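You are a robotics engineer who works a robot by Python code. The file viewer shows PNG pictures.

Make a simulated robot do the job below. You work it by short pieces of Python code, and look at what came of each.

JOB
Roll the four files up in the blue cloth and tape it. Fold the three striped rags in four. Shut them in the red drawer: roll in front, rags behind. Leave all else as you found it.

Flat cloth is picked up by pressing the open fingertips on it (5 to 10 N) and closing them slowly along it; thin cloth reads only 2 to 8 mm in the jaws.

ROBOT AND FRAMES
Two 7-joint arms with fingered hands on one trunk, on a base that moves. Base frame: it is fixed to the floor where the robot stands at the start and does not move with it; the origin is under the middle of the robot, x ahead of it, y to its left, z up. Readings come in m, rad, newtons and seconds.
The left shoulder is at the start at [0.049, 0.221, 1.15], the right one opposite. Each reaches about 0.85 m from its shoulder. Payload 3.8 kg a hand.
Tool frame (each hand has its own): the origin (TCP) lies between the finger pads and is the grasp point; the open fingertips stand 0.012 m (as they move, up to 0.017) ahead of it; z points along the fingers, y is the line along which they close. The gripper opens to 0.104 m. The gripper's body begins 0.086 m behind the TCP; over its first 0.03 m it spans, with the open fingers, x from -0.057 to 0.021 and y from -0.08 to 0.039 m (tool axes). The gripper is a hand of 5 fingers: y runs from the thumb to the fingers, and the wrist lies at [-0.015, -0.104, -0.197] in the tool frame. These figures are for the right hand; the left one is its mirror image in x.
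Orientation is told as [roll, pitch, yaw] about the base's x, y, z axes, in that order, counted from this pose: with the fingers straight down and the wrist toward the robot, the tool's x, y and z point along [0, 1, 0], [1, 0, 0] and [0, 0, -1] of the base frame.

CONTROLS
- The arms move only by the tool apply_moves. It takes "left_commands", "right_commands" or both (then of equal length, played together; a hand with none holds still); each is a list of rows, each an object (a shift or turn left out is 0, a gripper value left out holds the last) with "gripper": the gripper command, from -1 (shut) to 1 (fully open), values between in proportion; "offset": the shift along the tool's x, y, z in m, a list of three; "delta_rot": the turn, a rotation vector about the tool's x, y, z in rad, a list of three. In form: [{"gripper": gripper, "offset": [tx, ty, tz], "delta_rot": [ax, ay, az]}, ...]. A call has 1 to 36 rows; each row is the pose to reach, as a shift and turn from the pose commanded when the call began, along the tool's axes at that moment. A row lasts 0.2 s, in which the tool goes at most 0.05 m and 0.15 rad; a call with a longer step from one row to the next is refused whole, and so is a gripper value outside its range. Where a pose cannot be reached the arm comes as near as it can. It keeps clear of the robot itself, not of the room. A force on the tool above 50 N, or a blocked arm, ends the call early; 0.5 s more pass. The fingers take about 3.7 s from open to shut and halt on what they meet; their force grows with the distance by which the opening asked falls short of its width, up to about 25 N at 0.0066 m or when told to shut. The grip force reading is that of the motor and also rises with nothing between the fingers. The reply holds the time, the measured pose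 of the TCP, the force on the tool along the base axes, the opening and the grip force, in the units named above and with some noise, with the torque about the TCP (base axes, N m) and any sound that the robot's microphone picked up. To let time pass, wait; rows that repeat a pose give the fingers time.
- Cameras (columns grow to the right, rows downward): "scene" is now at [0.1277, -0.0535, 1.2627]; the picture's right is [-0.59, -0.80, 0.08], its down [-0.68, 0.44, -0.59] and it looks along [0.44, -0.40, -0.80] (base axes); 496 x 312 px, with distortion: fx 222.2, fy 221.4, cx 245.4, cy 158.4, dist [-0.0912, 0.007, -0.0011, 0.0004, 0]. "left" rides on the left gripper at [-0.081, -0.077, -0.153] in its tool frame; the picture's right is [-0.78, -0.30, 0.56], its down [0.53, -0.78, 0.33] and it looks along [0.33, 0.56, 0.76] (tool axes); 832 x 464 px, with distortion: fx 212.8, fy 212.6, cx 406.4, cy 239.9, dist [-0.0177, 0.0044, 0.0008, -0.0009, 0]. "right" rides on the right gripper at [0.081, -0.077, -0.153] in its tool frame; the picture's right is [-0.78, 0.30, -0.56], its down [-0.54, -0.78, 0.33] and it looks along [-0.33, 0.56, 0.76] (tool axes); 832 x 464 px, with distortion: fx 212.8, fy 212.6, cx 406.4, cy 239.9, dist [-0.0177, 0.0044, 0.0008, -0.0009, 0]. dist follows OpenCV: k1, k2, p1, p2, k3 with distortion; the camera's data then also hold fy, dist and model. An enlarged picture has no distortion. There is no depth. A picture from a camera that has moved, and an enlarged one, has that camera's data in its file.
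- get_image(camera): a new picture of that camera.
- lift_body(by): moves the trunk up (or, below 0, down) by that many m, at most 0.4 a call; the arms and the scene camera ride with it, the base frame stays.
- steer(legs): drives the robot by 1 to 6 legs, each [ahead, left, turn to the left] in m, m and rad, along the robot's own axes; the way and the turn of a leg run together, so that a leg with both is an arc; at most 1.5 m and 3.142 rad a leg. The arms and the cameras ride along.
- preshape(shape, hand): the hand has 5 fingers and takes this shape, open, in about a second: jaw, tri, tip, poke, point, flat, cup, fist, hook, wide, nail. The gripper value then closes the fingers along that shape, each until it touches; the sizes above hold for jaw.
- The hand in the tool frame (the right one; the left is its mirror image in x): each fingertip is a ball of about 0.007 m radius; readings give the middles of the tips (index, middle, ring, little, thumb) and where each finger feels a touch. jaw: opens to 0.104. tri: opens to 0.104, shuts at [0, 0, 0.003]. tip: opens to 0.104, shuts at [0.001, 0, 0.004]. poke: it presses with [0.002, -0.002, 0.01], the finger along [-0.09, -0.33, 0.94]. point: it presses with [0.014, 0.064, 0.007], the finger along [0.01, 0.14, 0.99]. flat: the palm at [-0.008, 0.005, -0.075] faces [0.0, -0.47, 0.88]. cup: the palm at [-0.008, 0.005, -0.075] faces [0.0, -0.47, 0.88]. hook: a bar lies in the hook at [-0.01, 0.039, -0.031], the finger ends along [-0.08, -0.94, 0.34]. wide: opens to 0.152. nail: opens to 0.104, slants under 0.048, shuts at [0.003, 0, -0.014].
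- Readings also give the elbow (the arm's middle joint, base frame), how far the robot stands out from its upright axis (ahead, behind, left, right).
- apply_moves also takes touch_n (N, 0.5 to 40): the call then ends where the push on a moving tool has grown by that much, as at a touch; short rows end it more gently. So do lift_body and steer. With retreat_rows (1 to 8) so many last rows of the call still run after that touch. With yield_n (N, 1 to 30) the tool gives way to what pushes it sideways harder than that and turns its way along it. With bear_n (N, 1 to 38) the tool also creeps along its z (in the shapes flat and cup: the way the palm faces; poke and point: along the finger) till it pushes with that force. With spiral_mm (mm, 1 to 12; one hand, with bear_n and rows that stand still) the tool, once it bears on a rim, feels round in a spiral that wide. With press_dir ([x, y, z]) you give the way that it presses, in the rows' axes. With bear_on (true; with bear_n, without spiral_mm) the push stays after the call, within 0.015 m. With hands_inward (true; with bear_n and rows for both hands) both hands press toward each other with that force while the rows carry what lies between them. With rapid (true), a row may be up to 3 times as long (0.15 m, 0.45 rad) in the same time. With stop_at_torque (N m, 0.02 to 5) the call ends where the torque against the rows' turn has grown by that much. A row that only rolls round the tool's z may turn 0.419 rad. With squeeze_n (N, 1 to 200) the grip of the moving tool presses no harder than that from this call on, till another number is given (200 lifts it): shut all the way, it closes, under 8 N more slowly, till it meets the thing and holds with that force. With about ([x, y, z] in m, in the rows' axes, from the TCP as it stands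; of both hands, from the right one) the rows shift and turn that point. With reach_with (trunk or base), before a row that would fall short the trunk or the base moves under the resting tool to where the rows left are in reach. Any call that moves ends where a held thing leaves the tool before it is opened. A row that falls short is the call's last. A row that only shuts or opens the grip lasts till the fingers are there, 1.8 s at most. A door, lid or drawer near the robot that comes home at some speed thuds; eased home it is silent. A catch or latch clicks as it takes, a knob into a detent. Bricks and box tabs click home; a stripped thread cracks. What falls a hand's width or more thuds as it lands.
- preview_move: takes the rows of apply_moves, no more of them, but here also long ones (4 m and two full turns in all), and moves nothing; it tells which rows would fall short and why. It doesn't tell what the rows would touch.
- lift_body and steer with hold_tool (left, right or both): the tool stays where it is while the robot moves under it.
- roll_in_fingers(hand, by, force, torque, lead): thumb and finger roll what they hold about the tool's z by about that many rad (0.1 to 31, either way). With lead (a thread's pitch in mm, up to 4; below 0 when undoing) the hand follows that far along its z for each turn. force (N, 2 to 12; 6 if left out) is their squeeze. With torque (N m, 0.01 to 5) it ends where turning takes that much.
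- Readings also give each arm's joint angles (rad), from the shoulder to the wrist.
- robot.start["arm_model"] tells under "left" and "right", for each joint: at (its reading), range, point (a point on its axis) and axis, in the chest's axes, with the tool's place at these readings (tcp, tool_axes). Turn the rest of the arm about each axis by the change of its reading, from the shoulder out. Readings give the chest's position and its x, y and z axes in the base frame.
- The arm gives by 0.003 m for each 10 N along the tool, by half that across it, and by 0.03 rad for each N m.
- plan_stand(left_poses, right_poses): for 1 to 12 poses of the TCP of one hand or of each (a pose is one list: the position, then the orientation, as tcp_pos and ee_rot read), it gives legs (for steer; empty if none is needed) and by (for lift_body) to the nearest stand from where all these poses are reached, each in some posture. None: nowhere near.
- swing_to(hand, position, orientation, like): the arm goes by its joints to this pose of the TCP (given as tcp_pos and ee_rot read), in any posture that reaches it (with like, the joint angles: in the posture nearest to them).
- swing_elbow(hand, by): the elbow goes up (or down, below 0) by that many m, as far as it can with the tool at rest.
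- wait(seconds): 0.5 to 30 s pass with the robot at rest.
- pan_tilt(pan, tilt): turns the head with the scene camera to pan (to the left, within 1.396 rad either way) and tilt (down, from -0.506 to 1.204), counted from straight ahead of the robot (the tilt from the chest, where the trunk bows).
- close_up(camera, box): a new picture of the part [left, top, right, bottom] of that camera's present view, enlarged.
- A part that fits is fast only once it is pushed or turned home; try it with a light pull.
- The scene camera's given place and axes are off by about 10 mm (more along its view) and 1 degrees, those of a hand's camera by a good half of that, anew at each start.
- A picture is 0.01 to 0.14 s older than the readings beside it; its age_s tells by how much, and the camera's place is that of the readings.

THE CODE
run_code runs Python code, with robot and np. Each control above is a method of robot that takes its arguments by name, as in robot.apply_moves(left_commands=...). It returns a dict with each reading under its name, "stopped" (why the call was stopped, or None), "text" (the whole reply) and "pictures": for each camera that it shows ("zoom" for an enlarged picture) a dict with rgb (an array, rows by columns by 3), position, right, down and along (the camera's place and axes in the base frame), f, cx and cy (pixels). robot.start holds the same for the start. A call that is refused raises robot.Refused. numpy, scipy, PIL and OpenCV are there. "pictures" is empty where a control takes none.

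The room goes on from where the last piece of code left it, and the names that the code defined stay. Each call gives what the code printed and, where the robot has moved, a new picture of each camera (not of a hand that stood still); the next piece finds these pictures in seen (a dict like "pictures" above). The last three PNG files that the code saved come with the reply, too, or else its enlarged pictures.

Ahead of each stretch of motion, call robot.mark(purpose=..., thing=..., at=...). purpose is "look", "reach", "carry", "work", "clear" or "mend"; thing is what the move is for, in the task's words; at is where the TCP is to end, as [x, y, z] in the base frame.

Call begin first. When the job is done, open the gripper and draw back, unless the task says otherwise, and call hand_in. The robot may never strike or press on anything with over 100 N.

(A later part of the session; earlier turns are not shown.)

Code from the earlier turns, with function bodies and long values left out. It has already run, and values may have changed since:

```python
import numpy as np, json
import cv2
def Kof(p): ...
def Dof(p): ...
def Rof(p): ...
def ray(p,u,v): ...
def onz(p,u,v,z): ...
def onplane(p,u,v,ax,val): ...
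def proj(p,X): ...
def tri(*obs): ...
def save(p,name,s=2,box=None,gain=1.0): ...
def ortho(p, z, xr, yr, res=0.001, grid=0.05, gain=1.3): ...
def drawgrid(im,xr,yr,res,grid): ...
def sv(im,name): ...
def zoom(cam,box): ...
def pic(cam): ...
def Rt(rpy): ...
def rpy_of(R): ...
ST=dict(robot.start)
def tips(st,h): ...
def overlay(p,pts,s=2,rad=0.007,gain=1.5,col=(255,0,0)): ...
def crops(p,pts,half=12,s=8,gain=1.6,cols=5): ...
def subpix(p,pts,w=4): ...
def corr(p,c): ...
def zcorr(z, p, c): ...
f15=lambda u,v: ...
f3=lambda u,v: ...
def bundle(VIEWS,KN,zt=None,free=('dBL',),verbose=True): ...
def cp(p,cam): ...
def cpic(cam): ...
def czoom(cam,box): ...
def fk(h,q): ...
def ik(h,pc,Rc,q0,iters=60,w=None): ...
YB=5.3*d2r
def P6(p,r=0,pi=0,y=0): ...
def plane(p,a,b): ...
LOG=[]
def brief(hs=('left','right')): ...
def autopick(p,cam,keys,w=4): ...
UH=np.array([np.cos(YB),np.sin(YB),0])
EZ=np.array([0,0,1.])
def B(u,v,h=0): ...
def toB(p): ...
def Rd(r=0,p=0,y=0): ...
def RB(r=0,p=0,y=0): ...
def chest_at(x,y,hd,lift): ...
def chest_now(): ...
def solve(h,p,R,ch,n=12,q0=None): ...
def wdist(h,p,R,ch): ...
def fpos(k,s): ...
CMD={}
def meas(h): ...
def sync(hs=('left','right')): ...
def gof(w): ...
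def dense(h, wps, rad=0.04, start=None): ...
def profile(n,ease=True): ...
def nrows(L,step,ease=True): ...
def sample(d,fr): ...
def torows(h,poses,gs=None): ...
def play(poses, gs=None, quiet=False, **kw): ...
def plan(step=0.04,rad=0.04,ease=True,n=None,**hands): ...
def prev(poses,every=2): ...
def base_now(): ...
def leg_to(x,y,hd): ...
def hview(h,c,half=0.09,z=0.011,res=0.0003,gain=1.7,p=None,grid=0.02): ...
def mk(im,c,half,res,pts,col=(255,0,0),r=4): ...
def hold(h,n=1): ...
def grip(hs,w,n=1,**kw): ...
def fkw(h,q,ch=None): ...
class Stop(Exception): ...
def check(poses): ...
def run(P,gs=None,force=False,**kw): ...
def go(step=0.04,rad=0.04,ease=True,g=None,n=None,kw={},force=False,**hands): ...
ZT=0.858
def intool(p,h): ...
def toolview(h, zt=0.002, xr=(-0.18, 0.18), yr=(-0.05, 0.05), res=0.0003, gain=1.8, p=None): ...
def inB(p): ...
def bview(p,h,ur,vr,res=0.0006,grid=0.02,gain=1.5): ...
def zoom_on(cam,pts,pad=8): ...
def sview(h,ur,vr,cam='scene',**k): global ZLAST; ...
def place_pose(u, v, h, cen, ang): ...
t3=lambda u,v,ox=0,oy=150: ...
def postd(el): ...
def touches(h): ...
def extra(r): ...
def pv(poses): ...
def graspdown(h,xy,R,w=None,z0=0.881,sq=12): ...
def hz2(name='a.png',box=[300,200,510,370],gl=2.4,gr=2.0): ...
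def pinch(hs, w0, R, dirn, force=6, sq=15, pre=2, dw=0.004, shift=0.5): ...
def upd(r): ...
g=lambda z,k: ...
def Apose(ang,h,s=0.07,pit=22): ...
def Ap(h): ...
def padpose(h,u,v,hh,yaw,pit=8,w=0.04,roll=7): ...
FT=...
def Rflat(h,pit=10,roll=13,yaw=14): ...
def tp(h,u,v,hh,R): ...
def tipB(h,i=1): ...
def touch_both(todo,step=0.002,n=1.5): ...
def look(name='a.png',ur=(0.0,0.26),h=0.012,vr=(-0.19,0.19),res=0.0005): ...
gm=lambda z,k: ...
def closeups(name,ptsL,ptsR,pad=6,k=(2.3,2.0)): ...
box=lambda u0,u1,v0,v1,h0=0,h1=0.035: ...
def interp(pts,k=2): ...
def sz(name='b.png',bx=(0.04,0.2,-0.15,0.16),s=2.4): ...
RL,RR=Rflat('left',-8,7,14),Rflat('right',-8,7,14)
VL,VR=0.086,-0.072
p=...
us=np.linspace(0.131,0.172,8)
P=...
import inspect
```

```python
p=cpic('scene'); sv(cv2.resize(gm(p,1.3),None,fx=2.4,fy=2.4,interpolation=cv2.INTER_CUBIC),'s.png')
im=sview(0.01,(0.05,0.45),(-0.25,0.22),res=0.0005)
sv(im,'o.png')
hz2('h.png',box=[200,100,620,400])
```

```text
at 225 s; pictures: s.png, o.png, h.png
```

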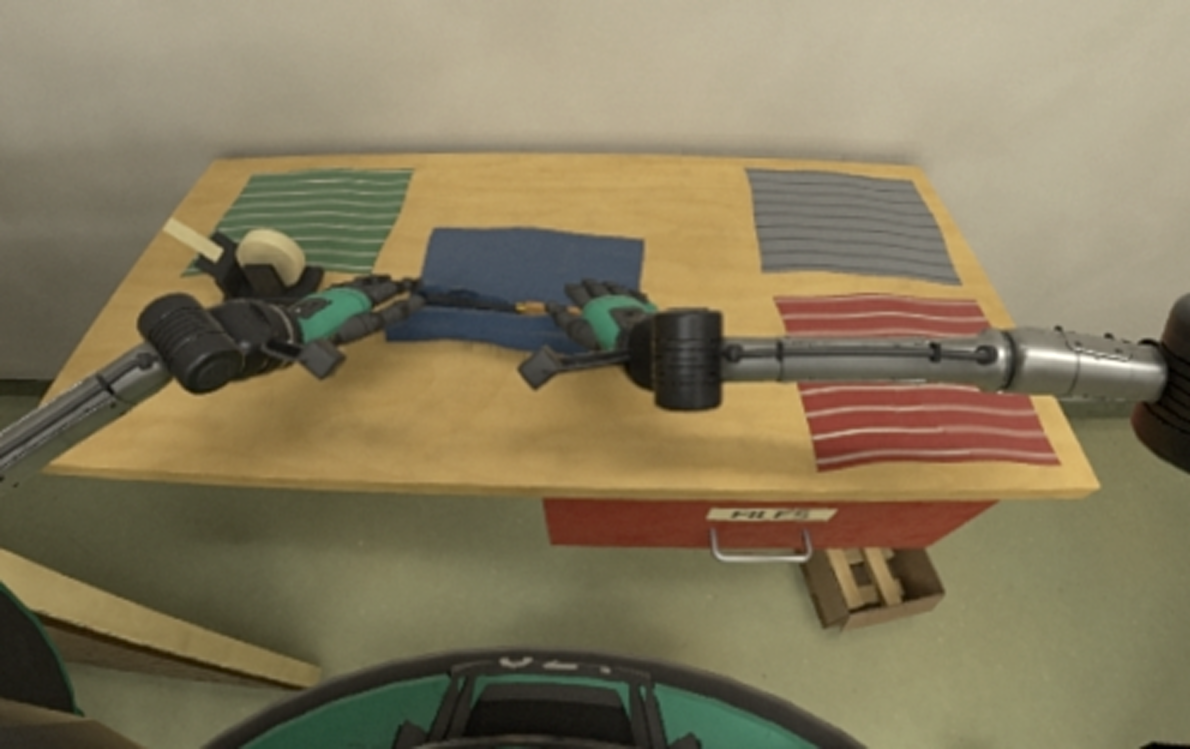

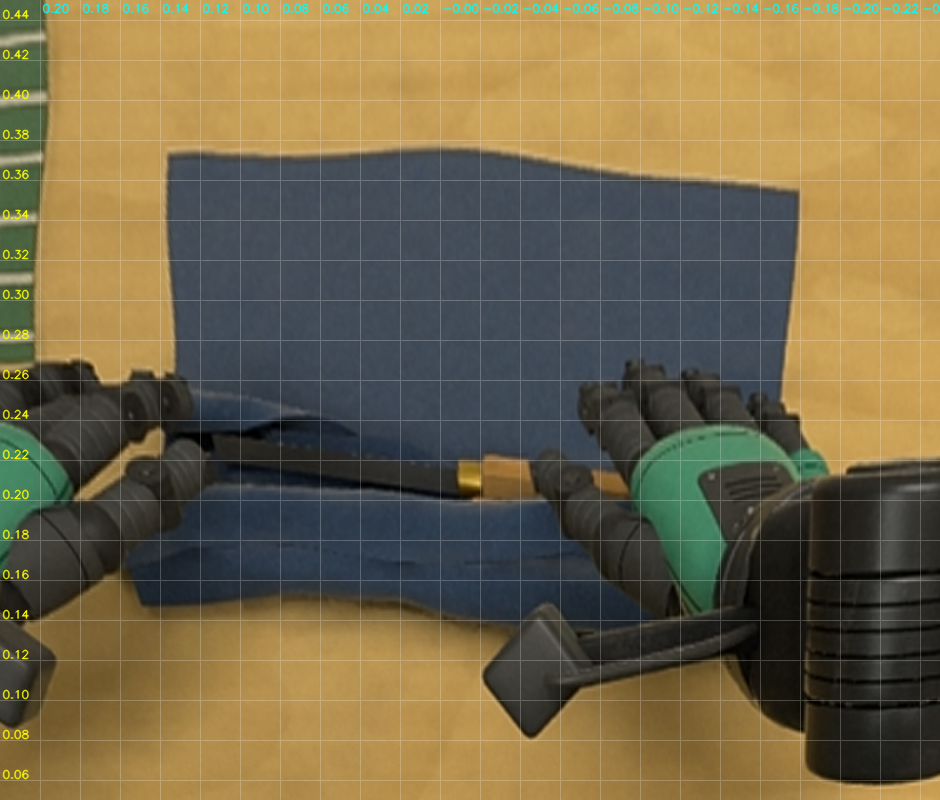

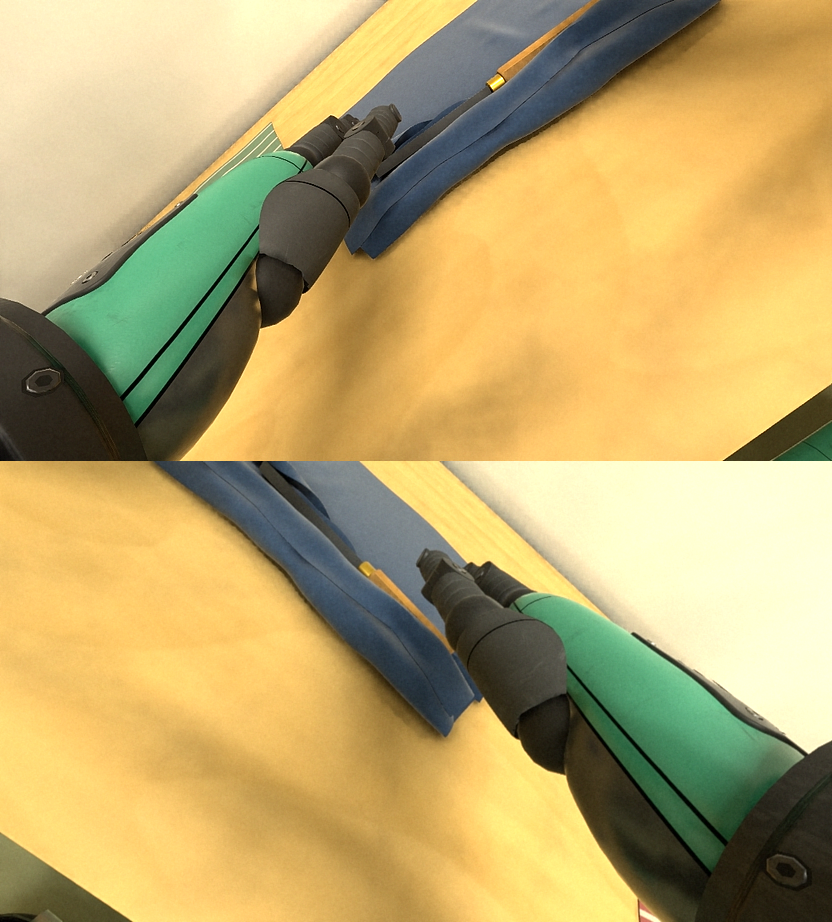

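```python
seen_=set()
for L in LOG:
    for h in('left','right'):
        if h+'_fingertips' in L:
            ft=np.array(L[h+'_fingertips']);w=L[h+'_opening']
            if ft[1,2]>-0.005 and not L.get(h+'_touch'):
                key=(h,round(w/0.006))
                if key not in seen_: seen_.add(key);print(h,round(w,4),ft.tolist())
print(base_now(),toB(np.r_[base_now()[:2],ZT]))
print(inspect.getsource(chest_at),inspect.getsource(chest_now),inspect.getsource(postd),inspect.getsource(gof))
print(ST['text'] if 'text' in ST else [k for k in ST])
```

```text
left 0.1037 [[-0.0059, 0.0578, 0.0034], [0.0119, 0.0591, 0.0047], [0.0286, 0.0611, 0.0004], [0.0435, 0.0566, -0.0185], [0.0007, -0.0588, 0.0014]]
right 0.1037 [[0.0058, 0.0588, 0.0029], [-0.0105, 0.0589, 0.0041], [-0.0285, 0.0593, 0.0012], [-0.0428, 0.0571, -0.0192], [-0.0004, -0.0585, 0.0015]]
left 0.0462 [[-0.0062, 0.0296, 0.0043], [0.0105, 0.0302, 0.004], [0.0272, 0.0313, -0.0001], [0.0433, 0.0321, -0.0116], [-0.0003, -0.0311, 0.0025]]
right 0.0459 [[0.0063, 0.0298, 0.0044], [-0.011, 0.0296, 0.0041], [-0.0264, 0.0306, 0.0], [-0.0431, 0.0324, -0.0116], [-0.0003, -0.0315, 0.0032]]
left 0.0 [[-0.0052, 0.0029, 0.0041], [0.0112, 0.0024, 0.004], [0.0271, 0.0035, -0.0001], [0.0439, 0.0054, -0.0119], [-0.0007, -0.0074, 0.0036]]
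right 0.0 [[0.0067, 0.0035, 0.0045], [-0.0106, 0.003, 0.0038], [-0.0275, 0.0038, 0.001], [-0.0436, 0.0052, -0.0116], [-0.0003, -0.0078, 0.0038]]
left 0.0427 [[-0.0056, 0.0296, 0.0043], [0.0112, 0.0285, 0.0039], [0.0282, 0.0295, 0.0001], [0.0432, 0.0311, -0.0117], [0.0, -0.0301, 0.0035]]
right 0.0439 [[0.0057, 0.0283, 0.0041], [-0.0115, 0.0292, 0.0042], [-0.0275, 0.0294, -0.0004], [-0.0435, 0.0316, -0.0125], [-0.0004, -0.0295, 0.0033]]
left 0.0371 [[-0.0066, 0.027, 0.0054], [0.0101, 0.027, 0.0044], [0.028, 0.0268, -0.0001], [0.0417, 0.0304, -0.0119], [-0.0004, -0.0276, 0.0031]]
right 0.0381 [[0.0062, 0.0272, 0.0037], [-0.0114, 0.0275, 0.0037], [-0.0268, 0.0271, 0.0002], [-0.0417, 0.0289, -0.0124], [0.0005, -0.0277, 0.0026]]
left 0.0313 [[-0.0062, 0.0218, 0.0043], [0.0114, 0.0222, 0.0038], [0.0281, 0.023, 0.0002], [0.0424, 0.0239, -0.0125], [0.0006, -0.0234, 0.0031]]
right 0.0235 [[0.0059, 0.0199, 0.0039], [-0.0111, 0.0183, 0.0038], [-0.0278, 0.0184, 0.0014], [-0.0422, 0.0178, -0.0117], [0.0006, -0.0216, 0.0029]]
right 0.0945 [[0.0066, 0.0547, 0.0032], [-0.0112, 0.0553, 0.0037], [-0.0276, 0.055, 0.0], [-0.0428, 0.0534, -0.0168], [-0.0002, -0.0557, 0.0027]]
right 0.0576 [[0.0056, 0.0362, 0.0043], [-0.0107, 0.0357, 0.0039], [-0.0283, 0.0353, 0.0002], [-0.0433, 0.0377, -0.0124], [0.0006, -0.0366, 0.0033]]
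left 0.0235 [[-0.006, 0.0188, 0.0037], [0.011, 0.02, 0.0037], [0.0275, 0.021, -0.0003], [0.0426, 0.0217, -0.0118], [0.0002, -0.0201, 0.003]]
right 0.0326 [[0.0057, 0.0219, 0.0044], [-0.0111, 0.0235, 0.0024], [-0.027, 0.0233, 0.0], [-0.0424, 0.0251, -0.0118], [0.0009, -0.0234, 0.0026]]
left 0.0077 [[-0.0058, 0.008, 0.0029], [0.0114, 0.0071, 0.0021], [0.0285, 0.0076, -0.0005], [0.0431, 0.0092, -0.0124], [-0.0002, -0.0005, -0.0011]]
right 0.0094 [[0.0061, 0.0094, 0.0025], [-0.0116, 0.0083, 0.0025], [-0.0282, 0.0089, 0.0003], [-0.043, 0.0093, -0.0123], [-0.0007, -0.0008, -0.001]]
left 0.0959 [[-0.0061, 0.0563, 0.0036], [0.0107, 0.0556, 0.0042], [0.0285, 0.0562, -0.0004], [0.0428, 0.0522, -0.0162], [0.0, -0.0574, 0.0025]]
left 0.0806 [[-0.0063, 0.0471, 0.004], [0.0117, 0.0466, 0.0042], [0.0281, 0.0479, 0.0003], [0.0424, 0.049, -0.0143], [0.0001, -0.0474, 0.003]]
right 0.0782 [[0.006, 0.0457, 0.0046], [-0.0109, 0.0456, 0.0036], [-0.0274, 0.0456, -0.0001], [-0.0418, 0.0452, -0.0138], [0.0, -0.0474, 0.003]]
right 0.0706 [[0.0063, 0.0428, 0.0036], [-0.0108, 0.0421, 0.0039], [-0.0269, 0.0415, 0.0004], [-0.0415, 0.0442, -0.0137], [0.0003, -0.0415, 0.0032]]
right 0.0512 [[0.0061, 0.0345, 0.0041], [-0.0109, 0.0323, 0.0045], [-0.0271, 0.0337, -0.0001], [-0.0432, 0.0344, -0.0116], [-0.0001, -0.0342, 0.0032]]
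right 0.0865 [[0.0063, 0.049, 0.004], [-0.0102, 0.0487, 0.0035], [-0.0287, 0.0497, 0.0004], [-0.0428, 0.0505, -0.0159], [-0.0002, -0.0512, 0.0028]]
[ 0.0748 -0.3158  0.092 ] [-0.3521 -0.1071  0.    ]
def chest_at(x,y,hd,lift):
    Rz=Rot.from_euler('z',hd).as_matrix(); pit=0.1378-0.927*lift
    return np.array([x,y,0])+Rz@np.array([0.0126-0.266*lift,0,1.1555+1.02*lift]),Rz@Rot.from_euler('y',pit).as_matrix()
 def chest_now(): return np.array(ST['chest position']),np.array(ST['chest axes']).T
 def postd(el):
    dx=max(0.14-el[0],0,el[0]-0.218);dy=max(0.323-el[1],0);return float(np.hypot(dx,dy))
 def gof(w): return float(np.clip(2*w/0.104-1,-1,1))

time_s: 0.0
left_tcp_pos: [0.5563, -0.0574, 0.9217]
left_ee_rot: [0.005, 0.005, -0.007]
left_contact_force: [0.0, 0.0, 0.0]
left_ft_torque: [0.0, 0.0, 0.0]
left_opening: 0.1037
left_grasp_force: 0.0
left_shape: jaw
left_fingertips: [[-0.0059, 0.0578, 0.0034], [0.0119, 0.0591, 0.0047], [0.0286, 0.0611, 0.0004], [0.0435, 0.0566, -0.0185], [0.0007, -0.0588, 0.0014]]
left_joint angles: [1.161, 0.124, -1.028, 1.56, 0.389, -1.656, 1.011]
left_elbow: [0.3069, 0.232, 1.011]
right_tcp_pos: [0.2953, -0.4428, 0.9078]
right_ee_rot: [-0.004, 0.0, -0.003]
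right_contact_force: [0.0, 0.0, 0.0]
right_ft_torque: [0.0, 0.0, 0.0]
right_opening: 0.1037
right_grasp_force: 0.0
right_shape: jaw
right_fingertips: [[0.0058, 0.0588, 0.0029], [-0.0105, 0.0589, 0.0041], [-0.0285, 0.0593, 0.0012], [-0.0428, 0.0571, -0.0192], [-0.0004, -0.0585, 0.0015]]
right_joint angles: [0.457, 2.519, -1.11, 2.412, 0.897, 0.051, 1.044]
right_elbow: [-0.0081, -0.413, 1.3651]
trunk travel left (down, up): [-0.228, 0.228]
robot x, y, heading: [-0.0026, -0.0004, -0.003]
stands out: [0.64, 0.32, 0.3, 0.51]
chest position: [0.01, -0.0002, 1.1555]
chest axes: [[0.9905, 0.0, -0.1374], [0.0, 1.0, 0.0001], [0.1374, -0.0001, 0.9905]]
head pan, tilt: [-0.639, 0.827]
at 225 s; pictures: none, as the robot has not moved
```

```python
im=sview(0.001,(0.2,0.42),(-0.22,0.18),res=0.0004);sv(im,'o.png')
for du,lift in[(0.08,0.1),(0.1,0.1),(0.1,0.06)]:
    bb=B(-0.352+du,-0.100,0);ch=chest_at(bb[0],bb[1],YB,lift)
    print(du,lift,bb)
    for h,v in(('left',0.097),('right',-0.137)):
        for u,hh in((0.36,0.011),(0.25,0.14),(0.13,0.06),(0.08,0.02)):
            p=B(u,v,hh);s=solve(h,p,RB(),ch,n=3,q0=ST[h+'_joint angles'])
            print('  ',h,u,round(wdist(h,p,RB(),ch),3),[(round(a,2),round(postd(e),2)) for a,q,e in s][:2])
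```

```text
0.08 0.1 [ 0.1539 -0.3013  0.858 ]
   left 0.36 0.537 [(0.85, 0.3), (0.64, 0.29)]
   left 0.25 0.397 [(0.53, 0.22), (0.17, 0.21)]
   left 0.13 0.306 [(0.2, 0.37), (0.2, 0.17)]
   left 0.08 0.286 [(0.13, 0.17), (0.02, 0.52)]
   right 0.36 0.562 [(0.66, 0.9), (0.52, 0.9)]
   right 0.25 0.431 [(0.7, 0.98), (0.66, 0.98)]
   right 0.13 0.35 [(0.37, 1.0), (0.13, 0.75)]
   right 0.08 0.332 [(0.3, 1.0), (0.3, 0.98)]
0.1 0.1 [ 0.1738 -0.2994  0.858 ]
   left 0.36 0.518 [(0.89, 0.29), (0.07, 0.49)]
   left 0.25 0.377 [(0.48, 0.21), (0.48, 0.21)]
   left 0.13 0.289 [(0.14, 0.13), (0.14, 0.17)]
   left 0.08 0.271 [(0.07, 0.12), (0.07, 0.16)]
   right 0.36 0.545 [(0.72, 0.92), (0.44, 0.84)]
   right 0.25 0.413 [(0.63, 0.99), (0.52, 0.99)]
   right 0.13 0.334 [(0.31, 1.0), (0.31, 1.0)]
   right 0.08 0.319 [(0.25, 1.0), (0.23, 0.79)]
0.1 0.06 [ 0.1738 -0.2994  0.858 ]
   left 0.36 0.494 [(0.8, 0.28), (0.74, 0.31)]
   left 0.25 0.362 [(0.42, 0.17), (0.41, 0.21)]
   left 0.13 0.261 [(0.04, 0.15), (0.04, 0.14)]
   left 0.08 0.236 []
   right 0.36 0.522 [(0.78, 0.94), (0.02, 0.76)]
   right 0.25 0.399 [(0.57, 1.0)]
   right 0.13 0.311 [(0.22, 1.01), (0.22, 0.97)]
   right 0.08 0.29 [(0.14, 1.01)]
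at 225 s; pictures: o.png
```

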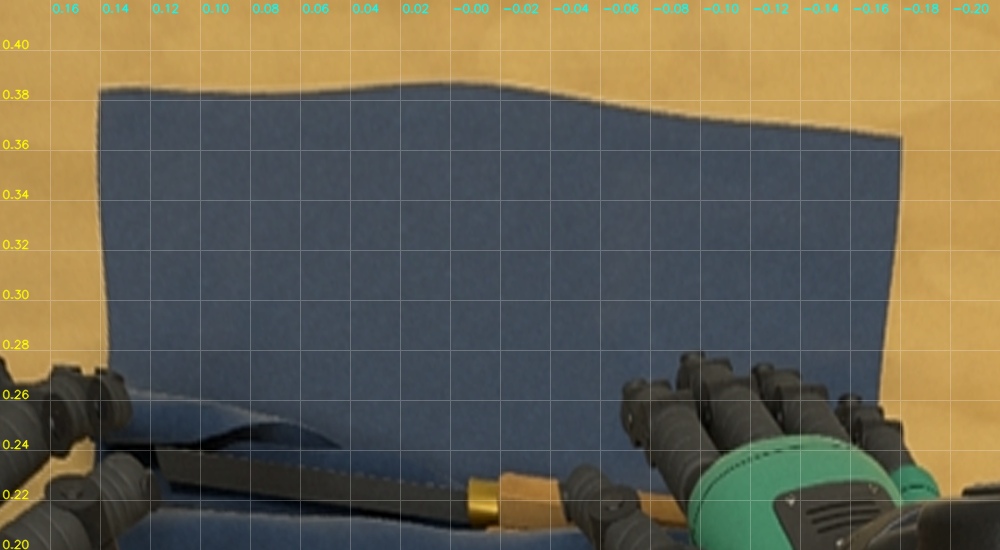

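```python
robot.mark(purpose='reach',thing='far edge of the blue cloth',at=B(0.348,0.10,0.012).tolist())
go(step=0.04,rad=0.04,left=[(B(0.12,0.12,0.085),Rflat('left',-6,5,10)),(B(0.27,0.10,0.085),RB())],right=[(B(0.12,-0.12,0.088),Rflat('right',-6,5,10)),(B(0.265,-0.145,0.085),RB())])
upd(robot.preshape(shape='jaw',hand='left'));upd(robot.preshape(shape='jaw',hand='right'))
bb=B(-0.292,-0.103,0);r=upd(robot.steer(legs=[leg_to(bb[0],bb[1],YB)]));extra(r);sync();brief()
print(base_now(),[toB(CMD[h][0]) for h in CMD])
```

```text
t=230.7 stop=None
 L p=[0.737, -0.0418, 0.9408] rpy=[0.  0.3 5.3] F=[0.5, -0.1, 0.3] open=0.0972 gf=0.1 elb=[0.32 0.07 1.08] q=[ 0.82  0.52 -0.66  1.41  0.52 -1.23  0.49]
 R p=[0.7542, -0.2857, 0.9425] rpy=[ 0.1 -0.1  5.5] F=[0.1, 0.2, -0.3] open=0.1034 gf=0.0 elb=[ 0.46 -0.57  1.2 ] q=[ 1.43  0.37 -1.63  1.29  0.84 -1.06  1.14]
[ 0.1335 -0.3078  0.095 ] [array([0.3326, 0.1045, 0.0828]), array([ 0.3272, -0.1399,  0.0845])]
at 231 s; pictures: scene, right, left
```

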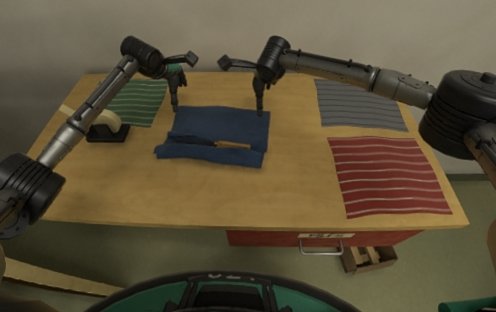

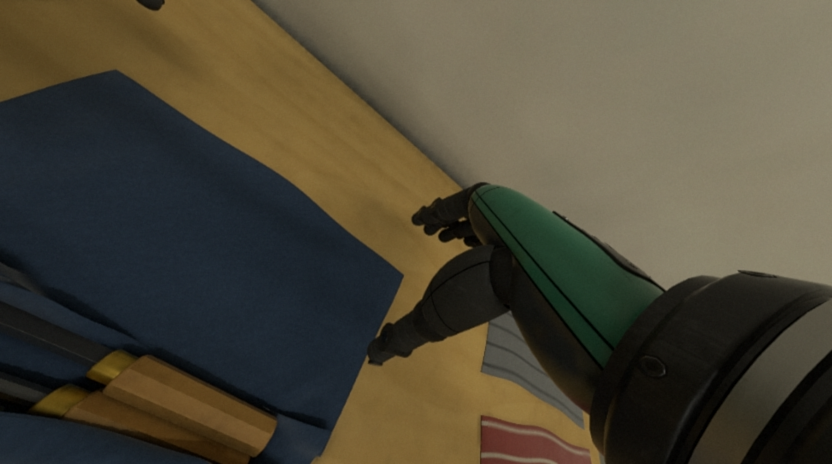

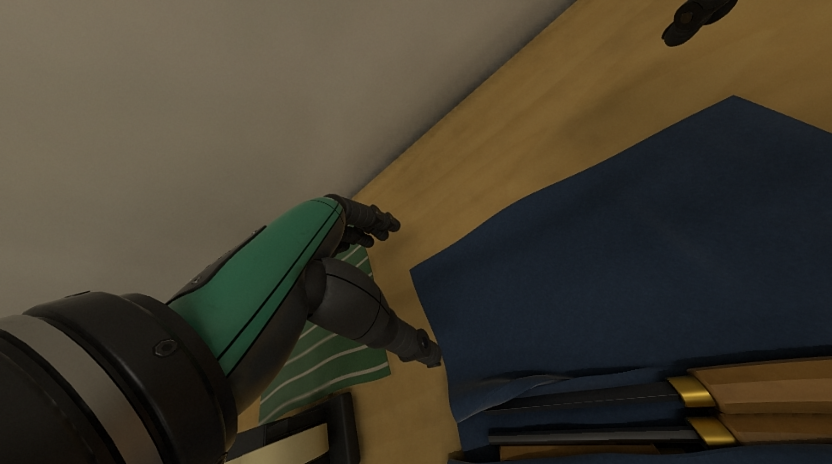

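```python
a=bview(cpic('left'),0.001,(0.28,0.42),(-0.02,0.18),res=0.0004,gain=2.4)
b=bview(cpic('right'),0.003,(0.28,0.42),(-0.22,-0.02),res=0.0004,gain=2.2)
sv(np.hstack([a,b]),'a.png')
im=sview(0.015,(0.08,0.42),(-0.22,0.2),res=0.0005,gain=1.7);sv(im,'o.png')
closeups('c.png',box(0.17,0.27,-0.14,0.16),box(0.17,0.27,-0.18,0.1),k=(3,2.6))
```

```text
at 239 s; pictures: a.png, o.png, c.png
```

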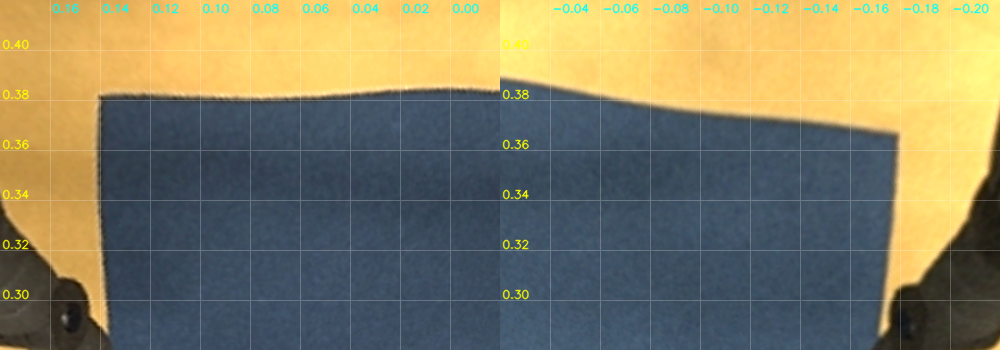

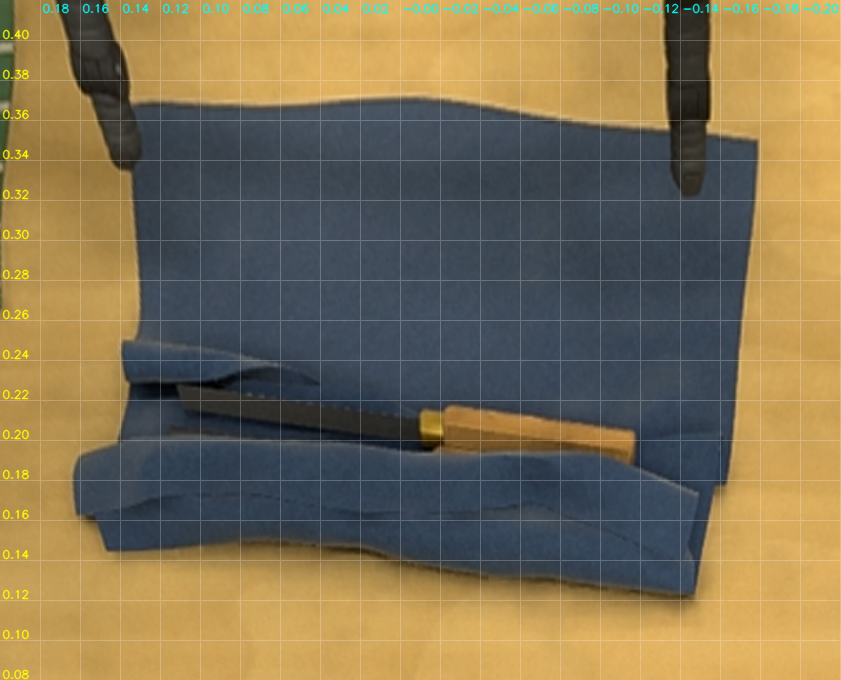

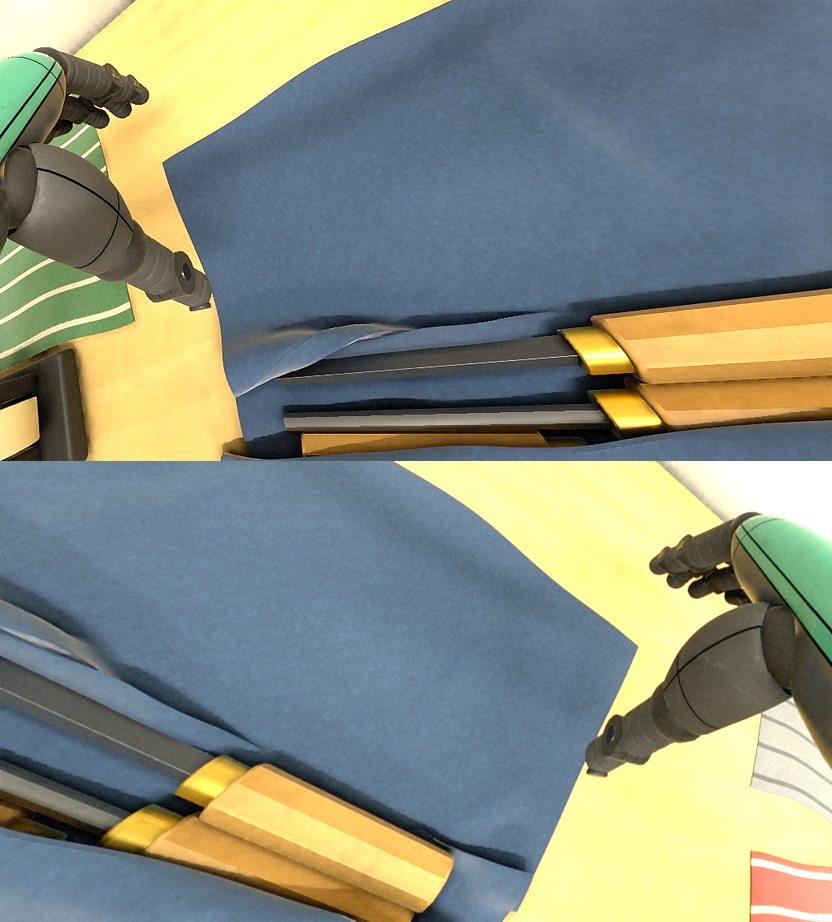

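```python
RL=RB(0,2,0);RR=RB(0,2,-3)
pL=B(0.3465,0.100,0);pR=B(0.3365,-0.139,0)
def at(p,z): return np.r_[p[:2],z]
robot.mark(purpose='reach',thing='far edge of the blue cloth',at=at(pL,0.87).tolist())
go(step=0.012,left=[(at(pL,0.877),RL)],right=[(at(pR,0.880),RR)],g={'left':0.04,'right':0.04},n=12);brief()
F0={h:np.array(ST[h+'_contact_force']) for h in CMD}
touch_both({'left':(at(pL,0.865),RL),'right':(at(pR,0.868),RR)},step=0.002,n=3.0);brief()
print(ST['left_touch'],ST['right_touch'])
for h in CMD: print(np.round([toB(t) for t in tips(ST,h)],4).tolist())
hz2()
```

```text
t=242.7 stop=None
 L p=[0.7501, -0.0454, 0.8778] rpy=[-0.1  1.9  5.3] F=[0.0, -0.3, 0.1] open=0.0401 gf=0.1 elb=[0.33 0.04 1.08] q=[ 0.82  0.43 -0.7   1.19  0.49 -1.09  0.45]
 R p=[0.7625, -0.2839, 0.8809] rpy=[0.  1.7 2.6] F=[0.0, 0.0, -0.3] open=0.0401 gf=0.0 elb=[ 0.46 -0.54  1.17] q=[ 1.32  0.26 -1.64  1.08  0.81 -0.98  1.14]
  > stopped in row 7 (right hand): the force on the tool changed by as much as was asked; the commanded pose now lies on the row's line, as far along as the tool got
  > stopped in row 2 (left hand): the force on the tool changed by as much as was asked; the commanded pose now lies on the row's line, as far along as the tool got
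t=246.0 stop=stopped in row 2 (left hand): the force on the tool changed by as much as was asked; the commanded pose now lies on the row's line, as far along as the tool got
 L p=[0.7517, -0.0455, 0.8688] rpy=[-0.1  1.7  5.2] F=[-0.2, -0.9, 2.4] open=0.0384 gf=0.0 elb=[0.33 0.04 1.07] q=[ 0.82  0.41 -0.7   1.16  0.48 -1.06  0.44]
 R p=[0.7622, -0.2841, 0.8728] rpy=[0.  1.7 2.3] F=[0.0, 0.2, 0.4] open=0.0406 gf=0.0 elb=[ 0.46 -0.54  1.16] q=[ 1.31  0.25 -1.64  1.06  0.8  -0.97  1.15]
None None
[[0.3737, 0.0942, 0.0057], [0.3739, 0.1103, 0.0064], [0.3744, 0.1281, 0.0098], [0.378, 0.1427, 0.0219], [0.3192, 0.0993, 0.0084]]
[[0.3623, -0.1352, 0.0103], [0.361, -0.1514, 0.0106], [0.3615, -0.1675, 0.0136], [0.3637, -0.1835, 0.0263], [0.3068, -0.1379, 0.0124]]
at 246 s; pictures: scene, right, left, a.png
```

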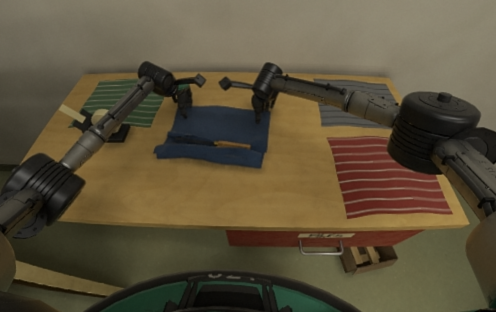

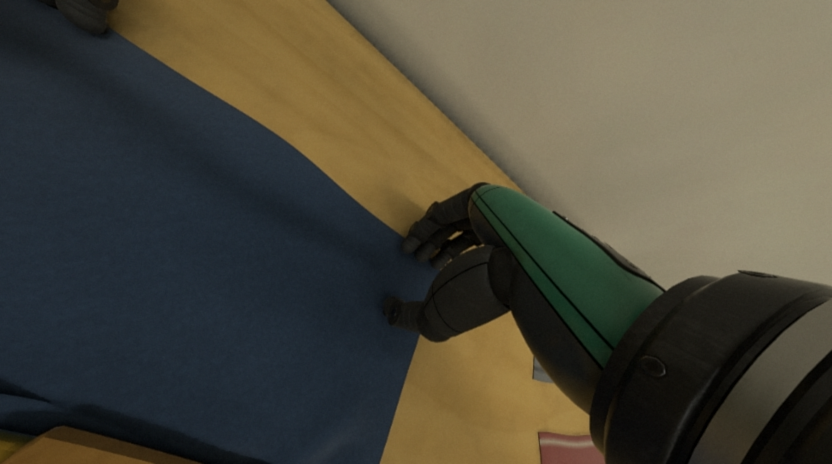

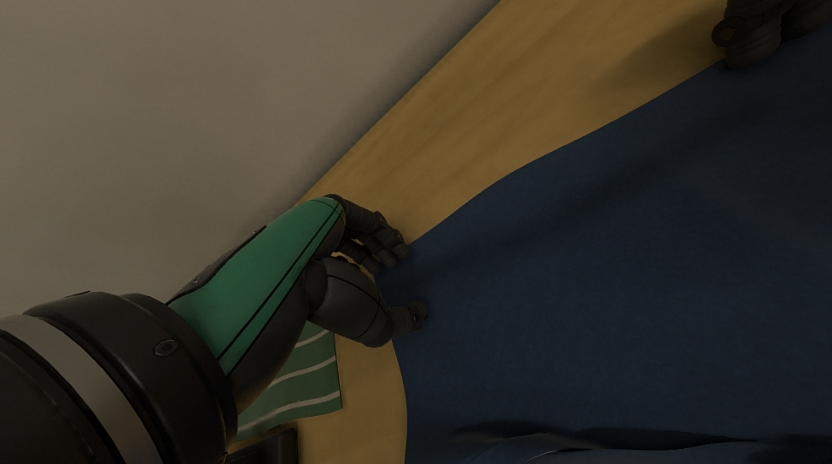

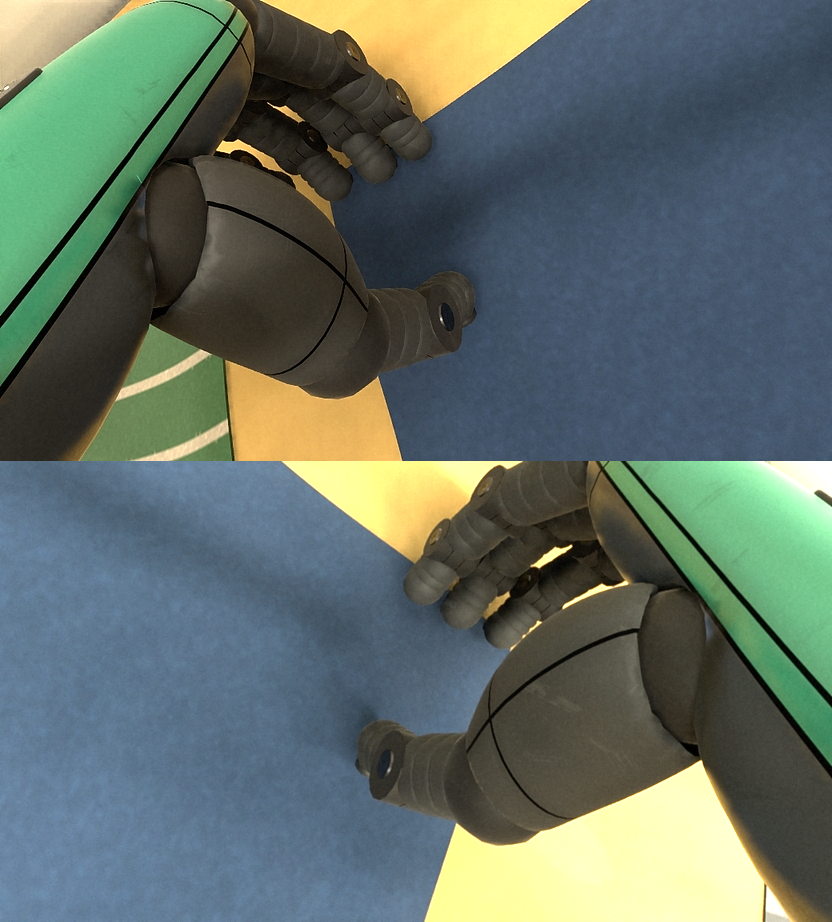

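```python
def dragpinch(Z,R,w0=0.04,dw=0.004,sink=0.0007,sq=15,wend=0.0):
    hs=list(Z);P={};G={}
    ws=list(np.arange(w0-dw,0.002,-dw))+[0.0]
    for h in hs:
        p=at(CMD[h][0],Z[h]);d=-R[h][:,1].copy();d[2]=0;d/=np.linalg.norm(d)
        P[h]=[(p,R[h])]*2+[(p+d*0.5*(w0-max(w,0.004))-EZ*sink*(1-w/w0),R[h]) for w in ws]
        P[h]+=[P[h][-1]]*2;G[h]=[None]*2+[gof(w) for w in ws]+[-1,-1]
    r=play(P,G,squeeze_n=sq);brief(hs)
    for h in hs: print(ST.get(h+'_touch'),np.round([toB(t) for t in tips(ST,h)],4).tolist())
robot.mark(purpose='work',thing='pinch the far edge of the blue cloth',at=B(0.328,0.10,0.01).tolist())
dragpinch({'left':0.8680,'right':0.8711},{'left':RL,'right':RR})
hz2()
```

```text
> left_mean force: [0.64, -1.04, 3.51]
  > right_mean force: [0.23, 0.16, 3.35]
t=250.6 stop=None
 L p=[0.7328, -0.0468, 0.8673] rpy=[-0.1  1.8  5.3] F=[0.9, -1.3, 3.6] open=0.0000 gf=14.8 elb=[0.32 0.05 1.06] q=[ 0.76  0.46 -0.69  1.27  0.47 -1.09  0.48]
 R p=[0.744, -0.2844, 0.8722] rpy=[0.1 1.6 2.4] F=[-0.2, 0.9, 3.3] open=0.0027 gf=15.1 elb=[ 0.45 -0.55  1.16] q=[ 1.3   0.3  -1.64  1.17  0.76 -1.01  1.21]
None [[0.3316, 0.0959, 0.0053], [0.3267, 0.1099, 0.0052], [0.3281, 0.1277, 0.0086], [0.3305, 0.1421, 0.0209], [0.3248, 0.1011, 0.006]]
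None [[0.3278, -0.1322, 0.0102], [0.3239, -0.1493, 0.0118], [0.3189, -0.1644, 0.0141], [0.3205, -0.1806, 0.0261], [0.3167, -0.1374, 0.0144]]
at 251 s; pictures: scene, right, left, a.png
```

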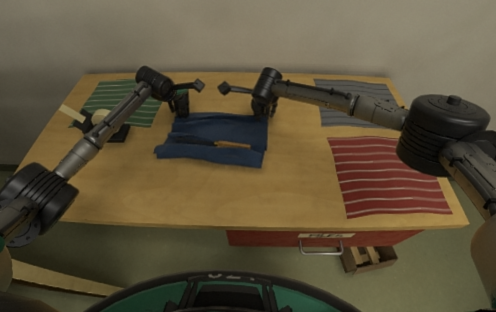

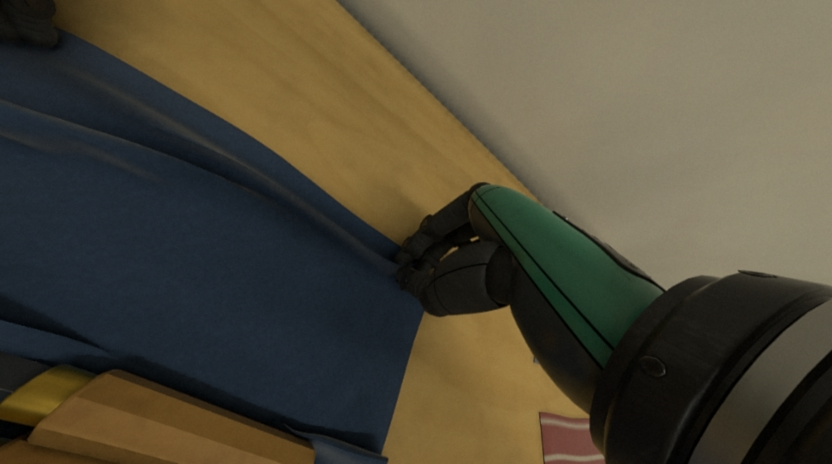

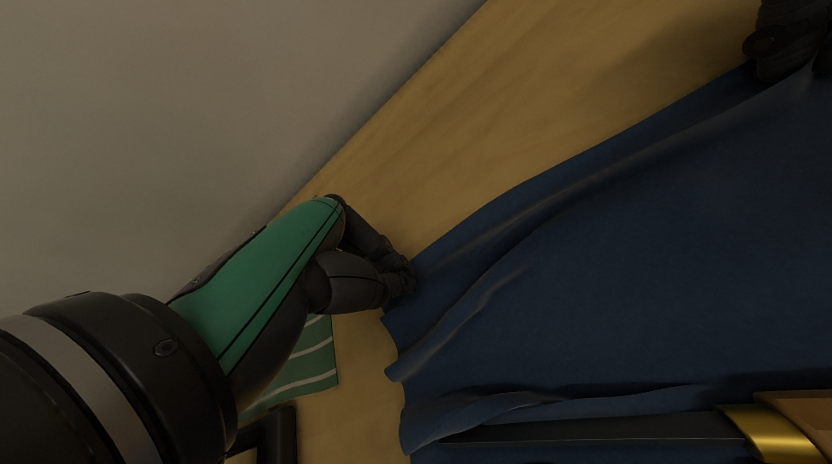

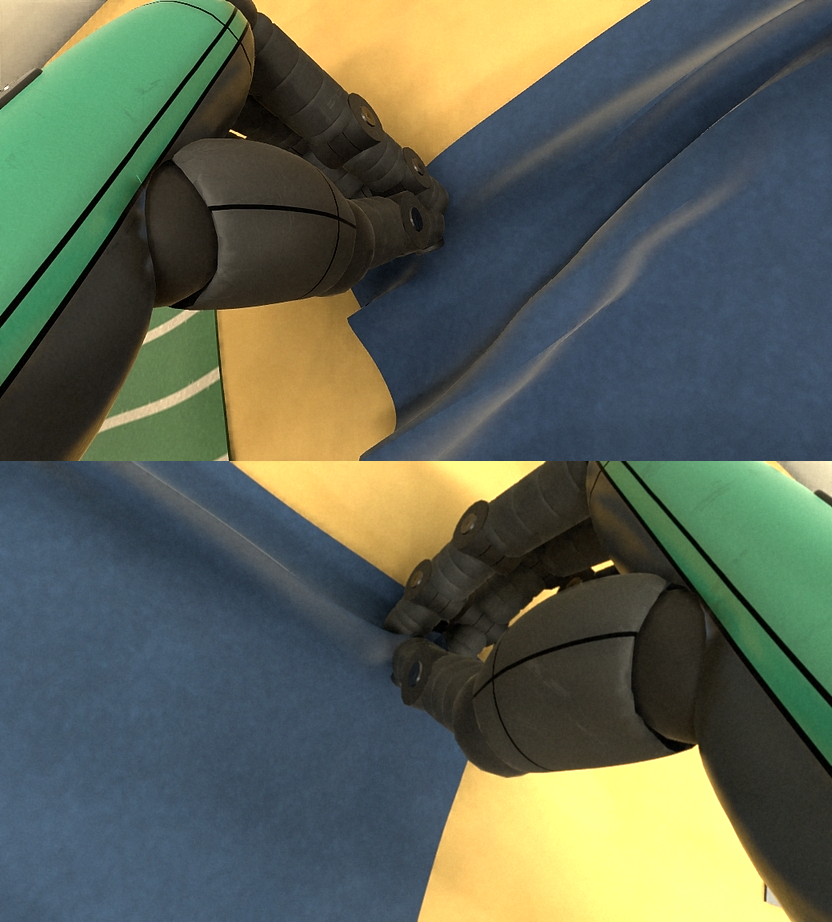

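```python
a=bview(cpic('left'),0.006,(0.22,0.40),(-0.02,0.18),res=0.0004,gain=2.8)
b=sview(0.006,(0.22,0.40),(-0.02,0.18),res=0.0004,gain=2.0)
sv(np.hstack([a,b]),'a.png')
closeups('c.png',box(0.25,0.35,0.03,0.15),box(0.27,0.35,0.03,0.15),k=(3,2.6))
```

```text
at 251 s; pictures: a.png, c.png
```

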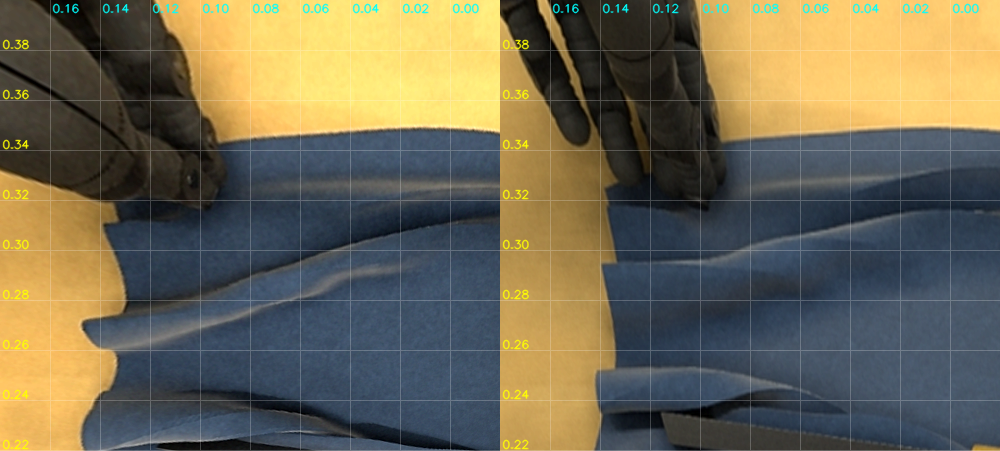

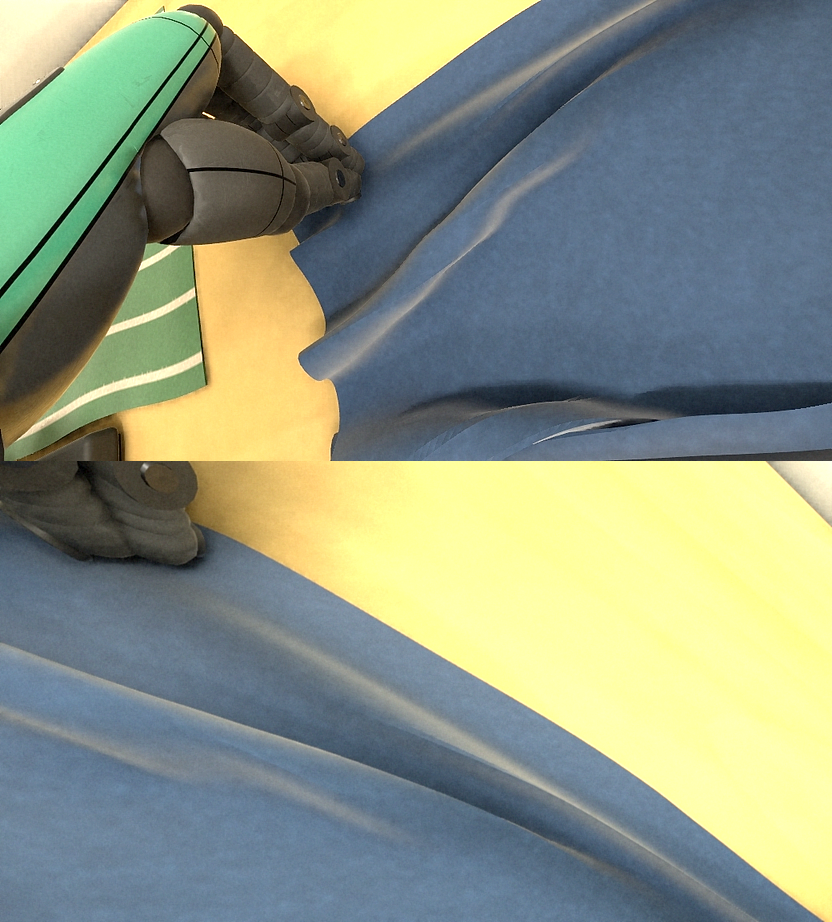

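```python
robot.mark(purpose='mend',thing='left pinch on the far edge of the blue cloth',at=B(0.328,0.10,0.009).tolist())
p0=CMD['left'][0].copy();R4=RB(0,4,0)
ws=np.linspace(0.008,0.042,7)
P=[(at(p0+UH*0.5*(w-0.004),0.8680+0.07*w/2*0.6),R4) for w in ws]
r=play({'left':P+[P[-1]]},{'left':[gof(w) for w in ws]+[None]});brief(['left'])
RL=RB(0,0,0)
r=play({'left':[(at(P[-1][0],0.8668),RL)]*4});brief(['left']);print(ST['left_touch'],np.round([toB(t) for t in tips(ST,'left')],4).tolist())
closeups('c.png',box(0.25,0.39,0.03,0.15),box(0.3,0.39,0.05,0.15),k=(3,2.6))
```

```text
t=252.7 stop=None
 L p=[0.7512, -0.0459, 0.8688] rpy=[-0.1  3.6  5.2] F=[0.0, -1.0, 3.7] open=0.0500 gf=0.0 elb=[0.34 0.03 1.08] q=[ 0.84  0.4  -0.7   1.12  0.5  -1.08  0.42]
  > left_mean force: [0.33, -0.36, 3.69]
  > right_mean force: [0.04, 0.77, 3.17]
t=254.1 stop=None
 L p=[0.7514, -0.0456, 0.8672] rpy=[-0.1  0.   5.1] F=[0.0, -0.2, 3.6] open=0.0422 gf=0.1 elb=[0.33 0.04 1.07] q=[ 0.79  0.42 -0.69  1.18  0.46 -1.03  0.46]
[None, None, None, None, [-0.0026, -0.0322, 0.0125]] [[0.3745, 0.0934, 0.0054], [0.3736, 0.1106, 0.0053], [0.3745, 0.1274, 0.0089], [0.3772, 0.1412, 0.0214], [0.3179, 0.0989, 0.0062]]
at 254 s; pictures: scene, left, c.png
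```

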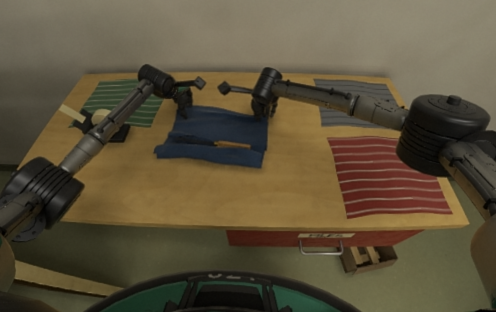

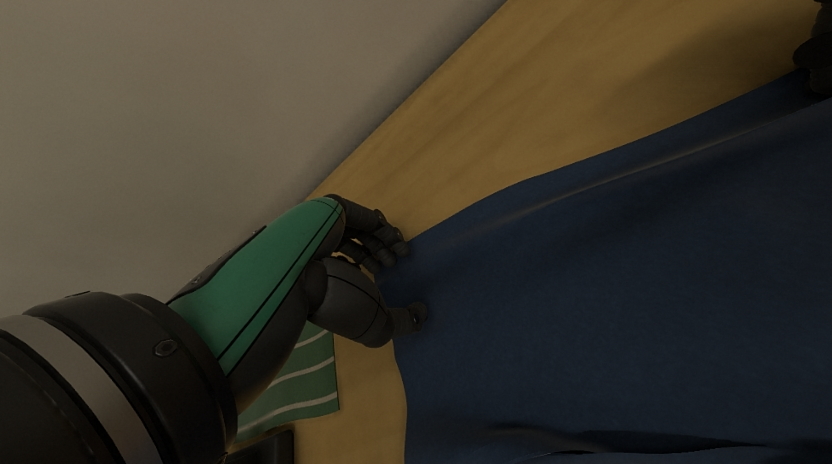

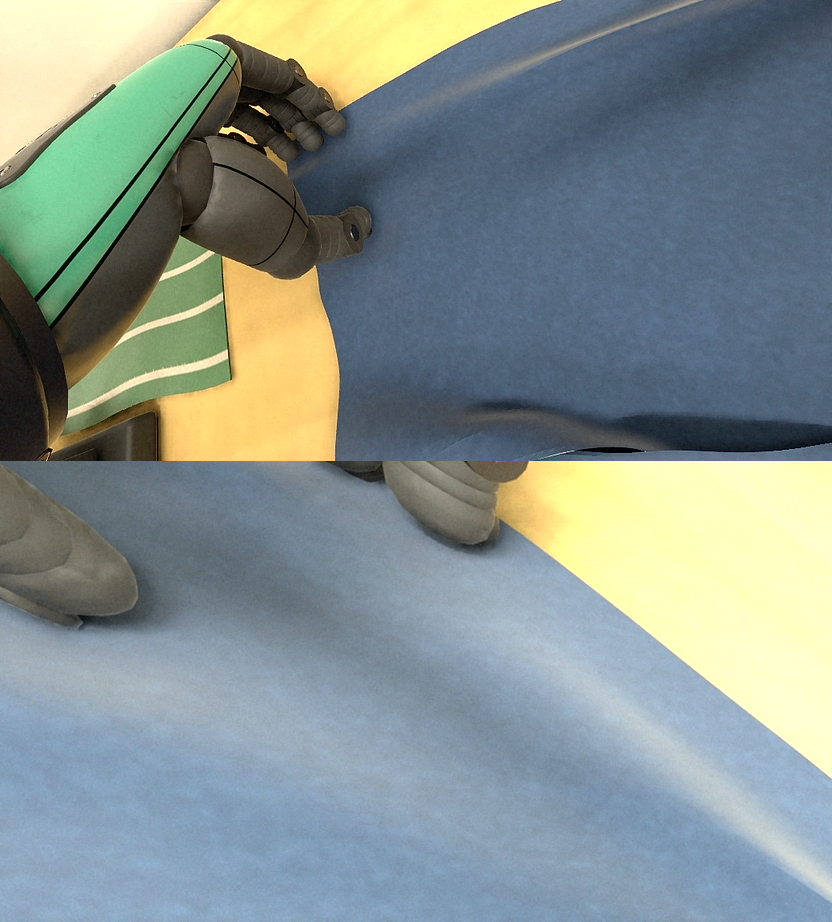

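```python
p0=at(CMD['left'][0],0.8668)
ws=np.linspace(0.05,0.07,3)
P=[(p0-UH*0.5*(w-0.042),RL) for w in ws]+[(p0-UH*0.014,RL)]
r=play({'left':P},{'left':[gof(w) for w in ws]+[None]});brief(['left'])
ws=np.arange(0.066,0.037,-0.004);p1=p0-UH*0.014
r=play({'left':[(p1-UH*0.5*(0.07-w),RL) for w in ws]},{'left':[gof(w) for w in ws]});brief(['left'])
print(ST['left_touch'],np.round([toB(t) for t in tips(ST,'left')],4).tolist())
closeups('c.png',box(0.25,0.39,0.03,0.15),box(0.27,0.37,0.05,0.15),k=(3,2.6))
```

```text
t=255.4 stop=None
 L p=[0.7377, -0.0469, 0.8669] rpy=[-0.1 -0.1  5.1] F=[-0.3, -0.4, 4.1] open=0.0673 gf=11.4 elb=[0.32 0.05 1.06] q=[ 0.74  0.46 -0.69  1.27  0.45 -1.05  0.49]
t=257.9 stop=None
 L p=[0.7218, -0.0476, 0.8669] rpy=[-0.1 -0.2  5.2] F=[0.3, 0.0, 3.9] open=0.0262 gf=2.7 elb=[0.3  0.06 1.06] q=[ 0.7   0.49 -0.68  1.36  0.44 -1.08  0.52]
None [[0.3363, 0.0942, 0.0065], [0.3367, 0.1115, 0.0054], [0.3339, 0.1276, 0.0092], [0.3361, 0.1436, 0.0211], [0.3034, 0.1005, 0.0081]]
at 258 s; pictures: scene, left, c.png
```

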